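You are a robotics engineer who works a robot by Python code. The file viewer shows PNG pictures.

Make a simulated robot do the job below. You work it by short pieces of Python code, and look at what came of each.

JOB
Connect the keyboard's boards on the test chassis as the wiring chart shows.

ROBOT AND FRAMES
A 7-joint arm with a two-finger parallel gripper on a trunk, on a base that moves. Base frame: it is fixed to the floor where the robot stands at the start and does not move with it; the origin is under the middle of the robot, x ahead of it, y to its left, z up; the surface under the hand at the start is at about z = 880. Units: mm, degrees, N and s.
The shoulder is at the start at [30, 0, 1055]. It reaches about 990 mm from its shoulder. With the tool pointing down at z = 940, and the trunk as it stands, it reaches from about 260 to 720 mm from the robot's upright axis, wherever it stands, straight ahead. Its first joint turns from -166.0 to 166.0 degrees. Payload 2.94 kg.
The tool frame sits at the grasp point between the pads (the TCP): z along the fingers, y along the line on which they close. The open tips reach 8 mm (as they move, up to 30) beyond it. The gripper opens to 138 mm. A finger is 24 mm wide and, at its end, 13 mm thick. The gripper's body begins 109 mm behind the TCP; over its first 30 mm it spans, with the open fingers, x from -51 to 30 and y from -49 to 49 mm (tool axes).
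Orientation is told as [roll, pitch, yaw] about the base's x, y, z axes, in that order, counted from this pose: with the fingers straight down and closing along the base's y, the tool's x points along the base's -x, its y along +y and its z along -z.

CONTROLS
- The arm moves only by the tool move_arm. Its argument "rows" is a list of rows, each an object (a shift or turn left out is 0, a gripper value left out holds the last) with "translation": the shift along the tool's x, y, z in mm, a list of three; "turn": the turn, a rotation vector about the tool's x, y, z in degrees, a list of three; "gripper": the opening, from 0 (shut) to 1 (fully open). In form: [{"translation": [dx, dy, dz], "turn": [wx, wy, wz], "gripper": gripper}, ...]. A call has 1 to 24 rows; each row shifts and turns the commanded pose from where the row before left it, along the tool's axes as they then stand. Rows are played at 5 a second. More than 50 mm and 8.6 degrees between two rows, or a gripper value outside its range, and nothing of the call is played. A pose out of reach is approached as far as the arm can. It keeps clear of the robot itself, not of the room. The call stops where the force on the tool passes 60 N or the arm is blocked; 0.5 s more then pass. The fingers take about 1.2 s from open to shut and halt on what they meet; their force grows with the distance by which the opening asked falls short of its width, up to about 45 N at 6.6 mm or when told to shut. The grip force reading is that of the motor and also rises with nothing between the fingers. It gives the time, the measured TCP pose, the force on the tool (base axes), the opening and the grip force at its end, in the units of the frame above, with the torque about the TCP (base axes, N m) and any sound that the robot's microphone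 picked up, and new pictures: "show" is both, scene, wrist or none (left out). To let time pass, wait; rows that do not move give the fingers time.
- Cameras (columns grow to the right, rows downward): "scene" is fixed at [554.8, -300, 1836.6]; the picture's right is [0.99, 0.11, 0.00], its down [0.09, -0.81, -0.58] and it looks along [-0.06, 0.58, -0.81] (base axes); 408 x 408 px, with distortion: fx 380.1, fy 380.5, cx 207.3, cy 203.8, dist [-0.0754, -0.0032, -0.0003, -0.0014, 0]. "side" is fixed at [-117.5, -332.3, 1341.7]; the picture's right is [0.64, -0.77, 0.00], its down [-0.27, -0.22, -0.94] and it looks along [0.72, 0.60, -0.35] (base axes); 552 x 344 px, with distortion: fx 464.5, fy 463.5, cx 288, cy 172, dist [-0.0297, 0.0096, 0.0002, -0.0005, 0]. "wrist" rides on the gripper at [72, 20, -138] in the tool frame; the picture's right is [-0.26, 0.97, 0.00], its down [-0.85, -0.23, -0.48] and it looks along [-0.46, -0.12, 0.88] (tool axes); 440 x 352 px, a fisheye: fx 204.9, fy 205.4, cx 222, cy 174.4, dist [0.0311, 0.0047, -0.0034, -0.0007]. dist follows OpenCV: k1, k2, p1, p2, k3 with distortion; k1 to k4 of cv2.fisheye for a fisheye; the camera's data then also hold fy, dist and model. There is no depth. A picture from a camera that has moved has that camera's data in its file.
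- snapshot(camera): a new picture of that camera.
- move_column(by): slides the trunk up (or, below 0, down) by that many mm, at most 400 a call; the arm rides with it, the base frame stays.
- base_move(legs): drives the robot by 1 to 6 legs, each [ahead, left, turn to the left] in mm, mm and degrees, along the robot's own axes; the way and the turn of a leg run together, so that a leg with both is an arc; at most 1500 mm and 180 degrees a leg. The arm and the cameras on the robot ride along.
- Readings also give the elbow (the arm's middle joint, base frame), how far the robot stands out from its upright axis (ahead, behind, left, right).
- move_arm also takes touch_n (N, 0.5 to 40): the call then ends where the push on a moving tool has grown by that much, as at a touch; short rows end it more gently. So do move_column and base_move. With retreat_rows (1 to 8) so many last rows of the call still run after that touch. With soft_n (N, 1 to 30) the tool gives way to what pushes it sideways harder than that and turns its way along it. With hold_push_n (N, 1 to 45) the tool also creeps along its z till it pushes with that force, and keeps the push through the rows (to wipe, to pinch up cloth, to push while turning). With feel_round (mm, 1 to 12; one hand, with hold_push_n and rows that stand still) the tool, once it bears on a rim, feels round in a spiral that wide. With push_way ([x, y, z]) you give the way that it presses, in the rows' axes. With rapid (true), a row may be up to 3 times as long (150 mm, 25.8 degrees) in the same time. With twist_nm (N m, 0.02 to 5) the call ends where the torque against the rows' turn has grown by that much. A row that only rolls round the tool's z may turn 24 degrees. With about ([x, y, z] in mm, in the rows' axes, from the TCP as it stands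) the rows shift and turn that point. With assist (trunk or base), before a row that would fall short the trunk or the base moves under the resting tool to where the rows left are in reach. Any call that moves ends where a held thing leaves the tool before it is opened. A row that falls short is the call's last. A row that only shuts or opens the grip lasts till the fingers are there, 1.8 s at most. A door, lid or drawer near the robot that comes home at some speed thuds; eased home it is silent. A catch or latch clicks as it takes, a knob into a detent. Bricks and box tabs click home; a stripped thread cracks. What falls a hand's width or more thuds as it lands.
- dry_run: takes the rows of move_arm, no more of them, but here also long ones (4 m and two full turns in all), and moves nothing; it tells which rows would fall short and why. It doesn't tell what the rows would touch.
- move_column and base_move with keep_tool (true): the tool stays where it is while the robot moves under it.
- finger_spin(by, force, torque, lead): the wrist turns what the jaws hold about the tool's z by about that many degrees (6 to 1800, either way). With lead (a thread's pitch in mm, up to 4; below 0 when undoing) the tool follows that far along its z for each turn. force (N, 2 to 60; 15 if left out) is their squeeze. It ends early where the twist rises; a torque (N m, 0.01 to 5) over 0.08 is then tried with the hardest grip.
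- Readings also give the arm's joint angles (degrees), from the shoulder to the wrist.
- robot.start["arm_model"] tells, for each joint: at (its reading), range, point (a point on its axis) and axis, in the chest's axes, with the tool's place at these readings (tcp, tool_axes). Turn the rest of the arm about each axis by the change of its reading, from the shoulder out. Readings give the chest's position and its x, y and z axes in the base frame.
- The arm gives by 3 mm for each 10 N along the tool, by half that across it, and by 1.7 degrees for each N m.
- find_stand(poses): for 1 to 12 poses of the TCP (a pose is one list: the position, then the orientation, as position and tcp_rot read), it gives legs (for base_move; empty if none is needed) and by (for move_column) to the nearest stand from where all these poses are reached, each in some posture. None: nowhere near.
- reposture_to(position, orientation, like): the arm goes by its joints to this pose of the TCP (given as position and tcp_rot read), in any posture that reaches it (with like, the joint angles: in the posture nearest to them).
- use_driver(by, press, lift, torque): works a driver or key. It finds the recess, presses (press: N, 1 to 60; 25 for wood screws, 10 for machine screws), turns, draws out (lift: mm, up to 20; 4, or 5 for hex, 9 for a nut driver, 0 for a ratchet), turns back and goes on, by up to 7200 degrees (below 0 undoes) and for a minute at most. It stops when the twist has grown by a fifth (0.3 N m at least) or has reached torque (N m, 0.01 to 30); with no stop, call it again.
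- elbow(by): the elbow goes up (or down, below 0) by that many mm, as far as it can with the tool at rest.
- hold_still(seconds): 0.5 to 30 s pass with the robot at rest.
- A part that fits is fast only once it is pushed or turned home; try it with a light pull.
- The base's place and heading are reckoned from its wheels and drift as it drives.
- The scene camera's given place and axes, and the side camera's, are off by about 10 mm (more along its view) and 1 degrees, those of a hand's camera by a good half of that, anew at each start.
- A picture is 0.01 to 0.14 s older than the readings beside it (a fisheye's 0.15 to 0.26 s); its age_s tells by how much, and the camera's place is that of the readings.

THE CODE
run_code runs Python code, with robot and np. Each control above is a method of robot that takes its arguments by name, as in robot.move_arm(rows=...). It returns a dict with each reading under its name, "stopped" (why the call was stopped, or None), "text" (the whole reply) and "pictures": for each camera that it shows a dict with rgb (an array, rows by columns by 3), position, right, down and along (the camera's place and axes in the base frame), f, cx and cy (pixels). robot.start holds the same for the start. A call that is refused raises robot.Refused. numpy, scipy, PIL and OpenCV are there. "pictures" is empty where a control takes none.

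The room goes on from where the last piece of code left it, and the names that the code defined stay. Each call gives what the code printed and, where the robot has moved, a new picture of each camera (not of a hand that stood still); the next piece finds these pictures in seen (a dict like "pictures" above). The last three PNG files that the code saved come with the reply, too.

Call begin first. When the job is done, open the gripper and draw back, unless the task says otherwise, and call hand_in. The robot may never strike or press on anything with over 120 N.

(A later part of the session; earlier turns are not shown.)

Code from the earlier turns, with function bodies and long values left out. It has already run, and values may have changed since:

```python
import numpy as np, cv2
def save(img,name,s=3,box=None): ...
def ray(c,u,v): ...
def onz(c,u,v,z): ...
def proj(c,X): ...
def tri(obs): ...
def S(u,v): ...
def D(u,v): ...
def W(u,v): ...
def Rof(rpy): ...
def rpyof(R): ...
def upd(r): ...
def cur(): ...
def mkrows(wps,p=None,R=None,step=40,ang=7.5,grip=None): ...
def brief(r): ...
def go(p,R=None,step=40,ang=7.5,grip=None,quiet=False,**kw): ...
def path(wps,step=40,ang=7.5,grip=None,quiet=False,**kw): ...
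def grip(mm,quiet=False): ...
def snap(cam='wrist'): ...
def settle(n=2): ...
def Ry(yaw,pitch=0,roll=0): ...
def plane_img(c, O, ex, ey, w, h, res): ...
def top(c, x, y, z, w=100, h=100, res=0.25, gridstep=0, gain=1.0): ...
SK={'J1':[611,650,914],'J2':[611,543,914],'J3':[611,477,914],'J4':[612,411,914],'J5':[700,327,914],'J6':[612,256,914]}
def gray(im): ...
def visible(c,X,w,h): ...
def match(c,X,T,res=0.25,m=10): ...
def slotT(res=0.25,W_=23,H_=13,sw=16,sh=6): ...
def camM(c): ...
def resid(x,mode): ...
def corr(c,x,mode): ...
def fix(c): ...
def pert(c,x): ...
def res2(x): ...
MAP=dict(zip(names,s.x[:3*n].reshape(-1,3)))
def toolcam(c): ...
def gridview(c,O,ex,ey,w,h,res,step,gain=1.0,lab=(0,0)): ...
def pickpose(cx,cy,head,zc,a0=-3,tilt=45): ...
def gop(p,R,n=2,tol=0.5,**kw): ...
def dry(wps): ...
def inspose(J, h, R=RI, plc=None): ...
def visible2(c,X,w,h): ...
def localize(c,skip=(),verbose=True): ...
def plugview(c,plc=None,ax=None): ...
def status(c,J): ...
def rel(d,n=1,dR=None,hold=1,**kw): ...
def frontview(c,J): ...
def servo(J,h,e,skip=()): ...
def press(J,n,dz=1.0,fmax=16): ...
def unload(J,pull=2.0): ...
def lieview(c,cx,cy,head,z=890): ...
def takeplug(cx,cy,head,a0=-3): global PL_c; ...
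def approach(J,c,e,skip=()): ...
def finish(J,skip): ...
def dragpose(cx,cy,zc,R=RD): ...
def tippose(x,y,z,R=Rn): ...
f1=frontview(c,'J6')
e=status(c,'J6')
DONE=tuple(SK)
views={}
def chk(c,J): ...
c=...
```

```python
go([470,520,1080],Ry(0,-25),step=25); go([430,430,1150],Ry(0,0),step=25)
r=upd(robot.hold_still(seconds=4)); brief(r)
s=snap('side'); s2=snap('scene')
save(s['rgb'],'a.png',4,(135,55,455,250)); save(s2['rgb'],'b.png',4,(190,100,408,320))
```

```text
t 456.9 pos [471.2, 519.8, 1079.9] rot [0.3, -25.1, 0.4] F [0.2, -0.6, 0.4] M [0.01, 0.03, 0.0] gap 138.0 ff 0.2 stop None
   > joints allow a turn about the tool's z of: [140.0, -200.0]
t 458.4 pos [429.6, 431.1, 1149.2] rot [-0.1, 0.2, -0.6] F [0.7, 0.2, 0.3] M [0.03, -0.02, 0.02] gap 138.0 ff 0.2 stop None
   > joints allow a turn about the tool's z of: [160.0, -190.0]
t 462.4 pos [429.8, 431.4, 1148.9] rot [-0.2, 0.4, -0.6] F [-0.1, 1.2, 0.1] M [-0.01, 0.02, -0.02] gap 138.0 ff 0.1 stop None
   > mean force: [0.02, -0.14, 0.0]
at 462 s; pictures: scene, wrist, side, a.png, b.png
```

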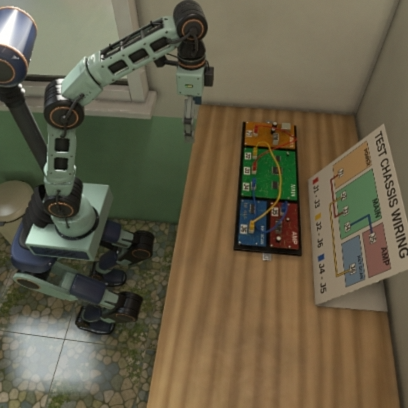

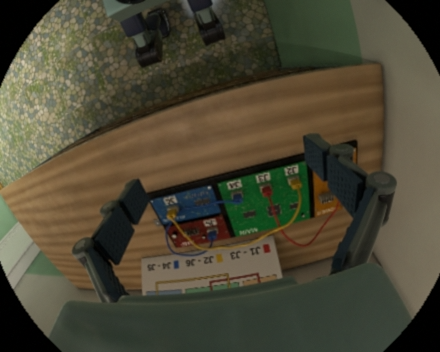

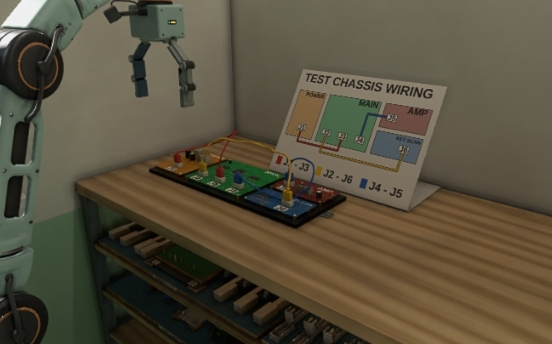

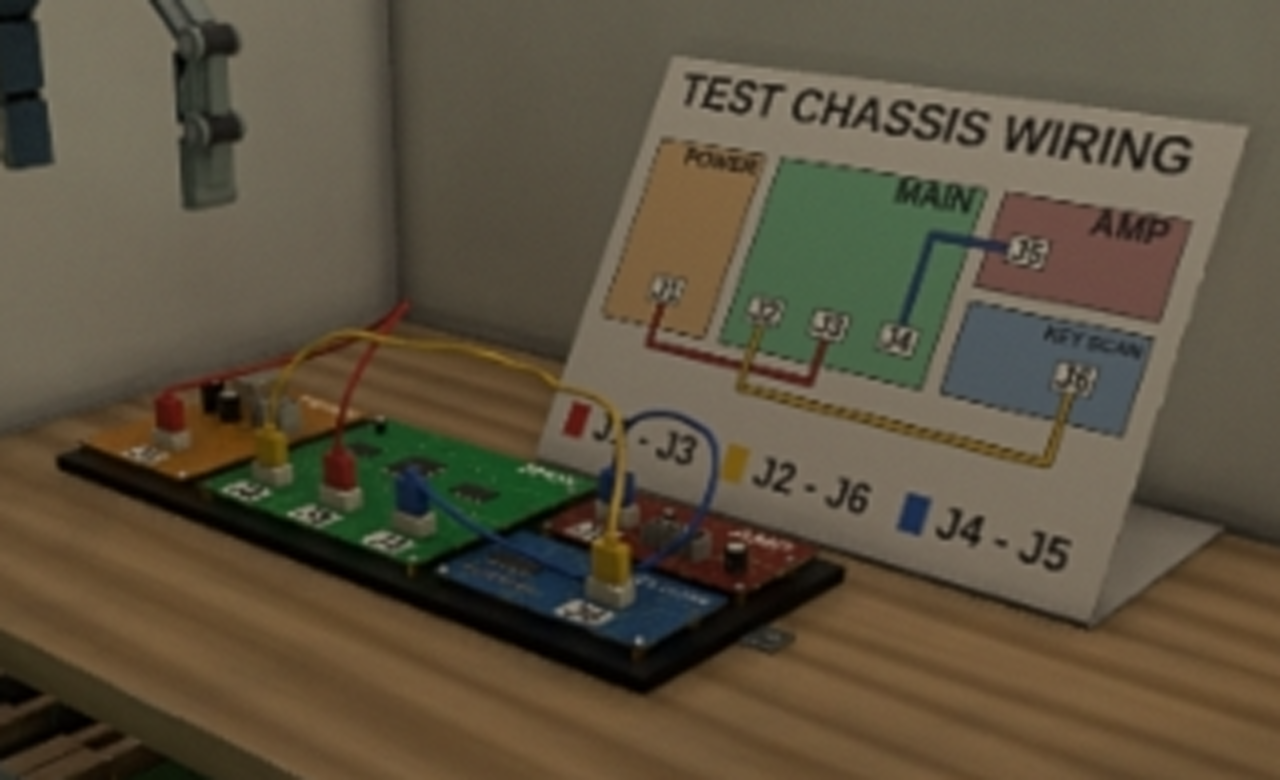

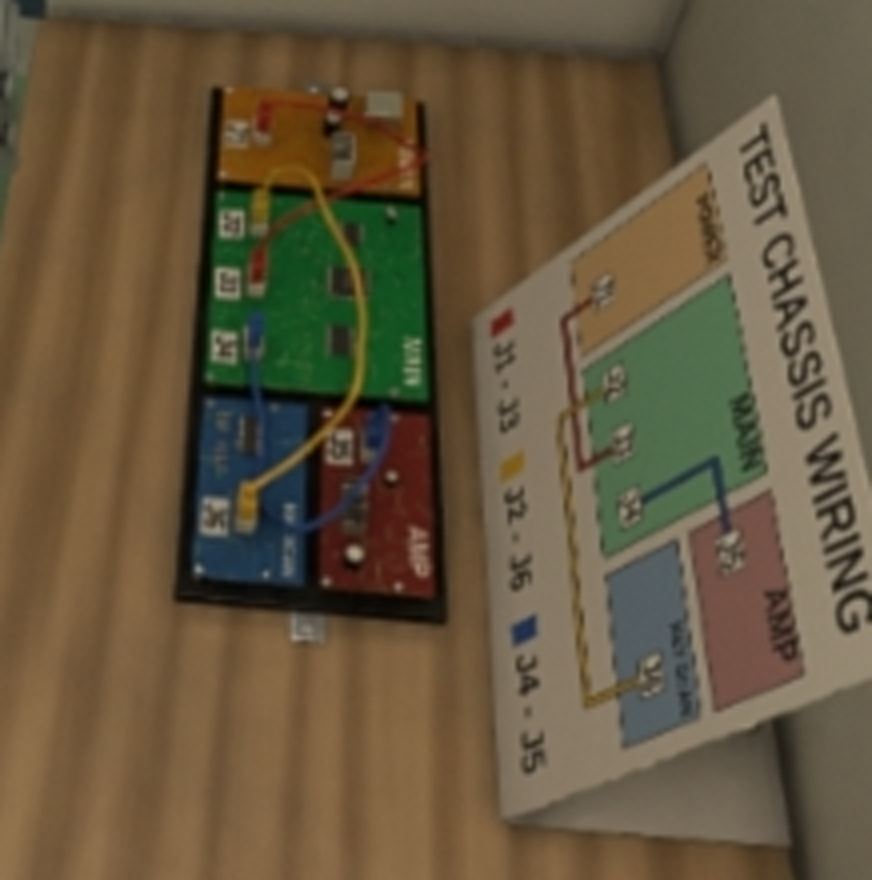

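Request:
hand_in()

```text
Handed in.
```

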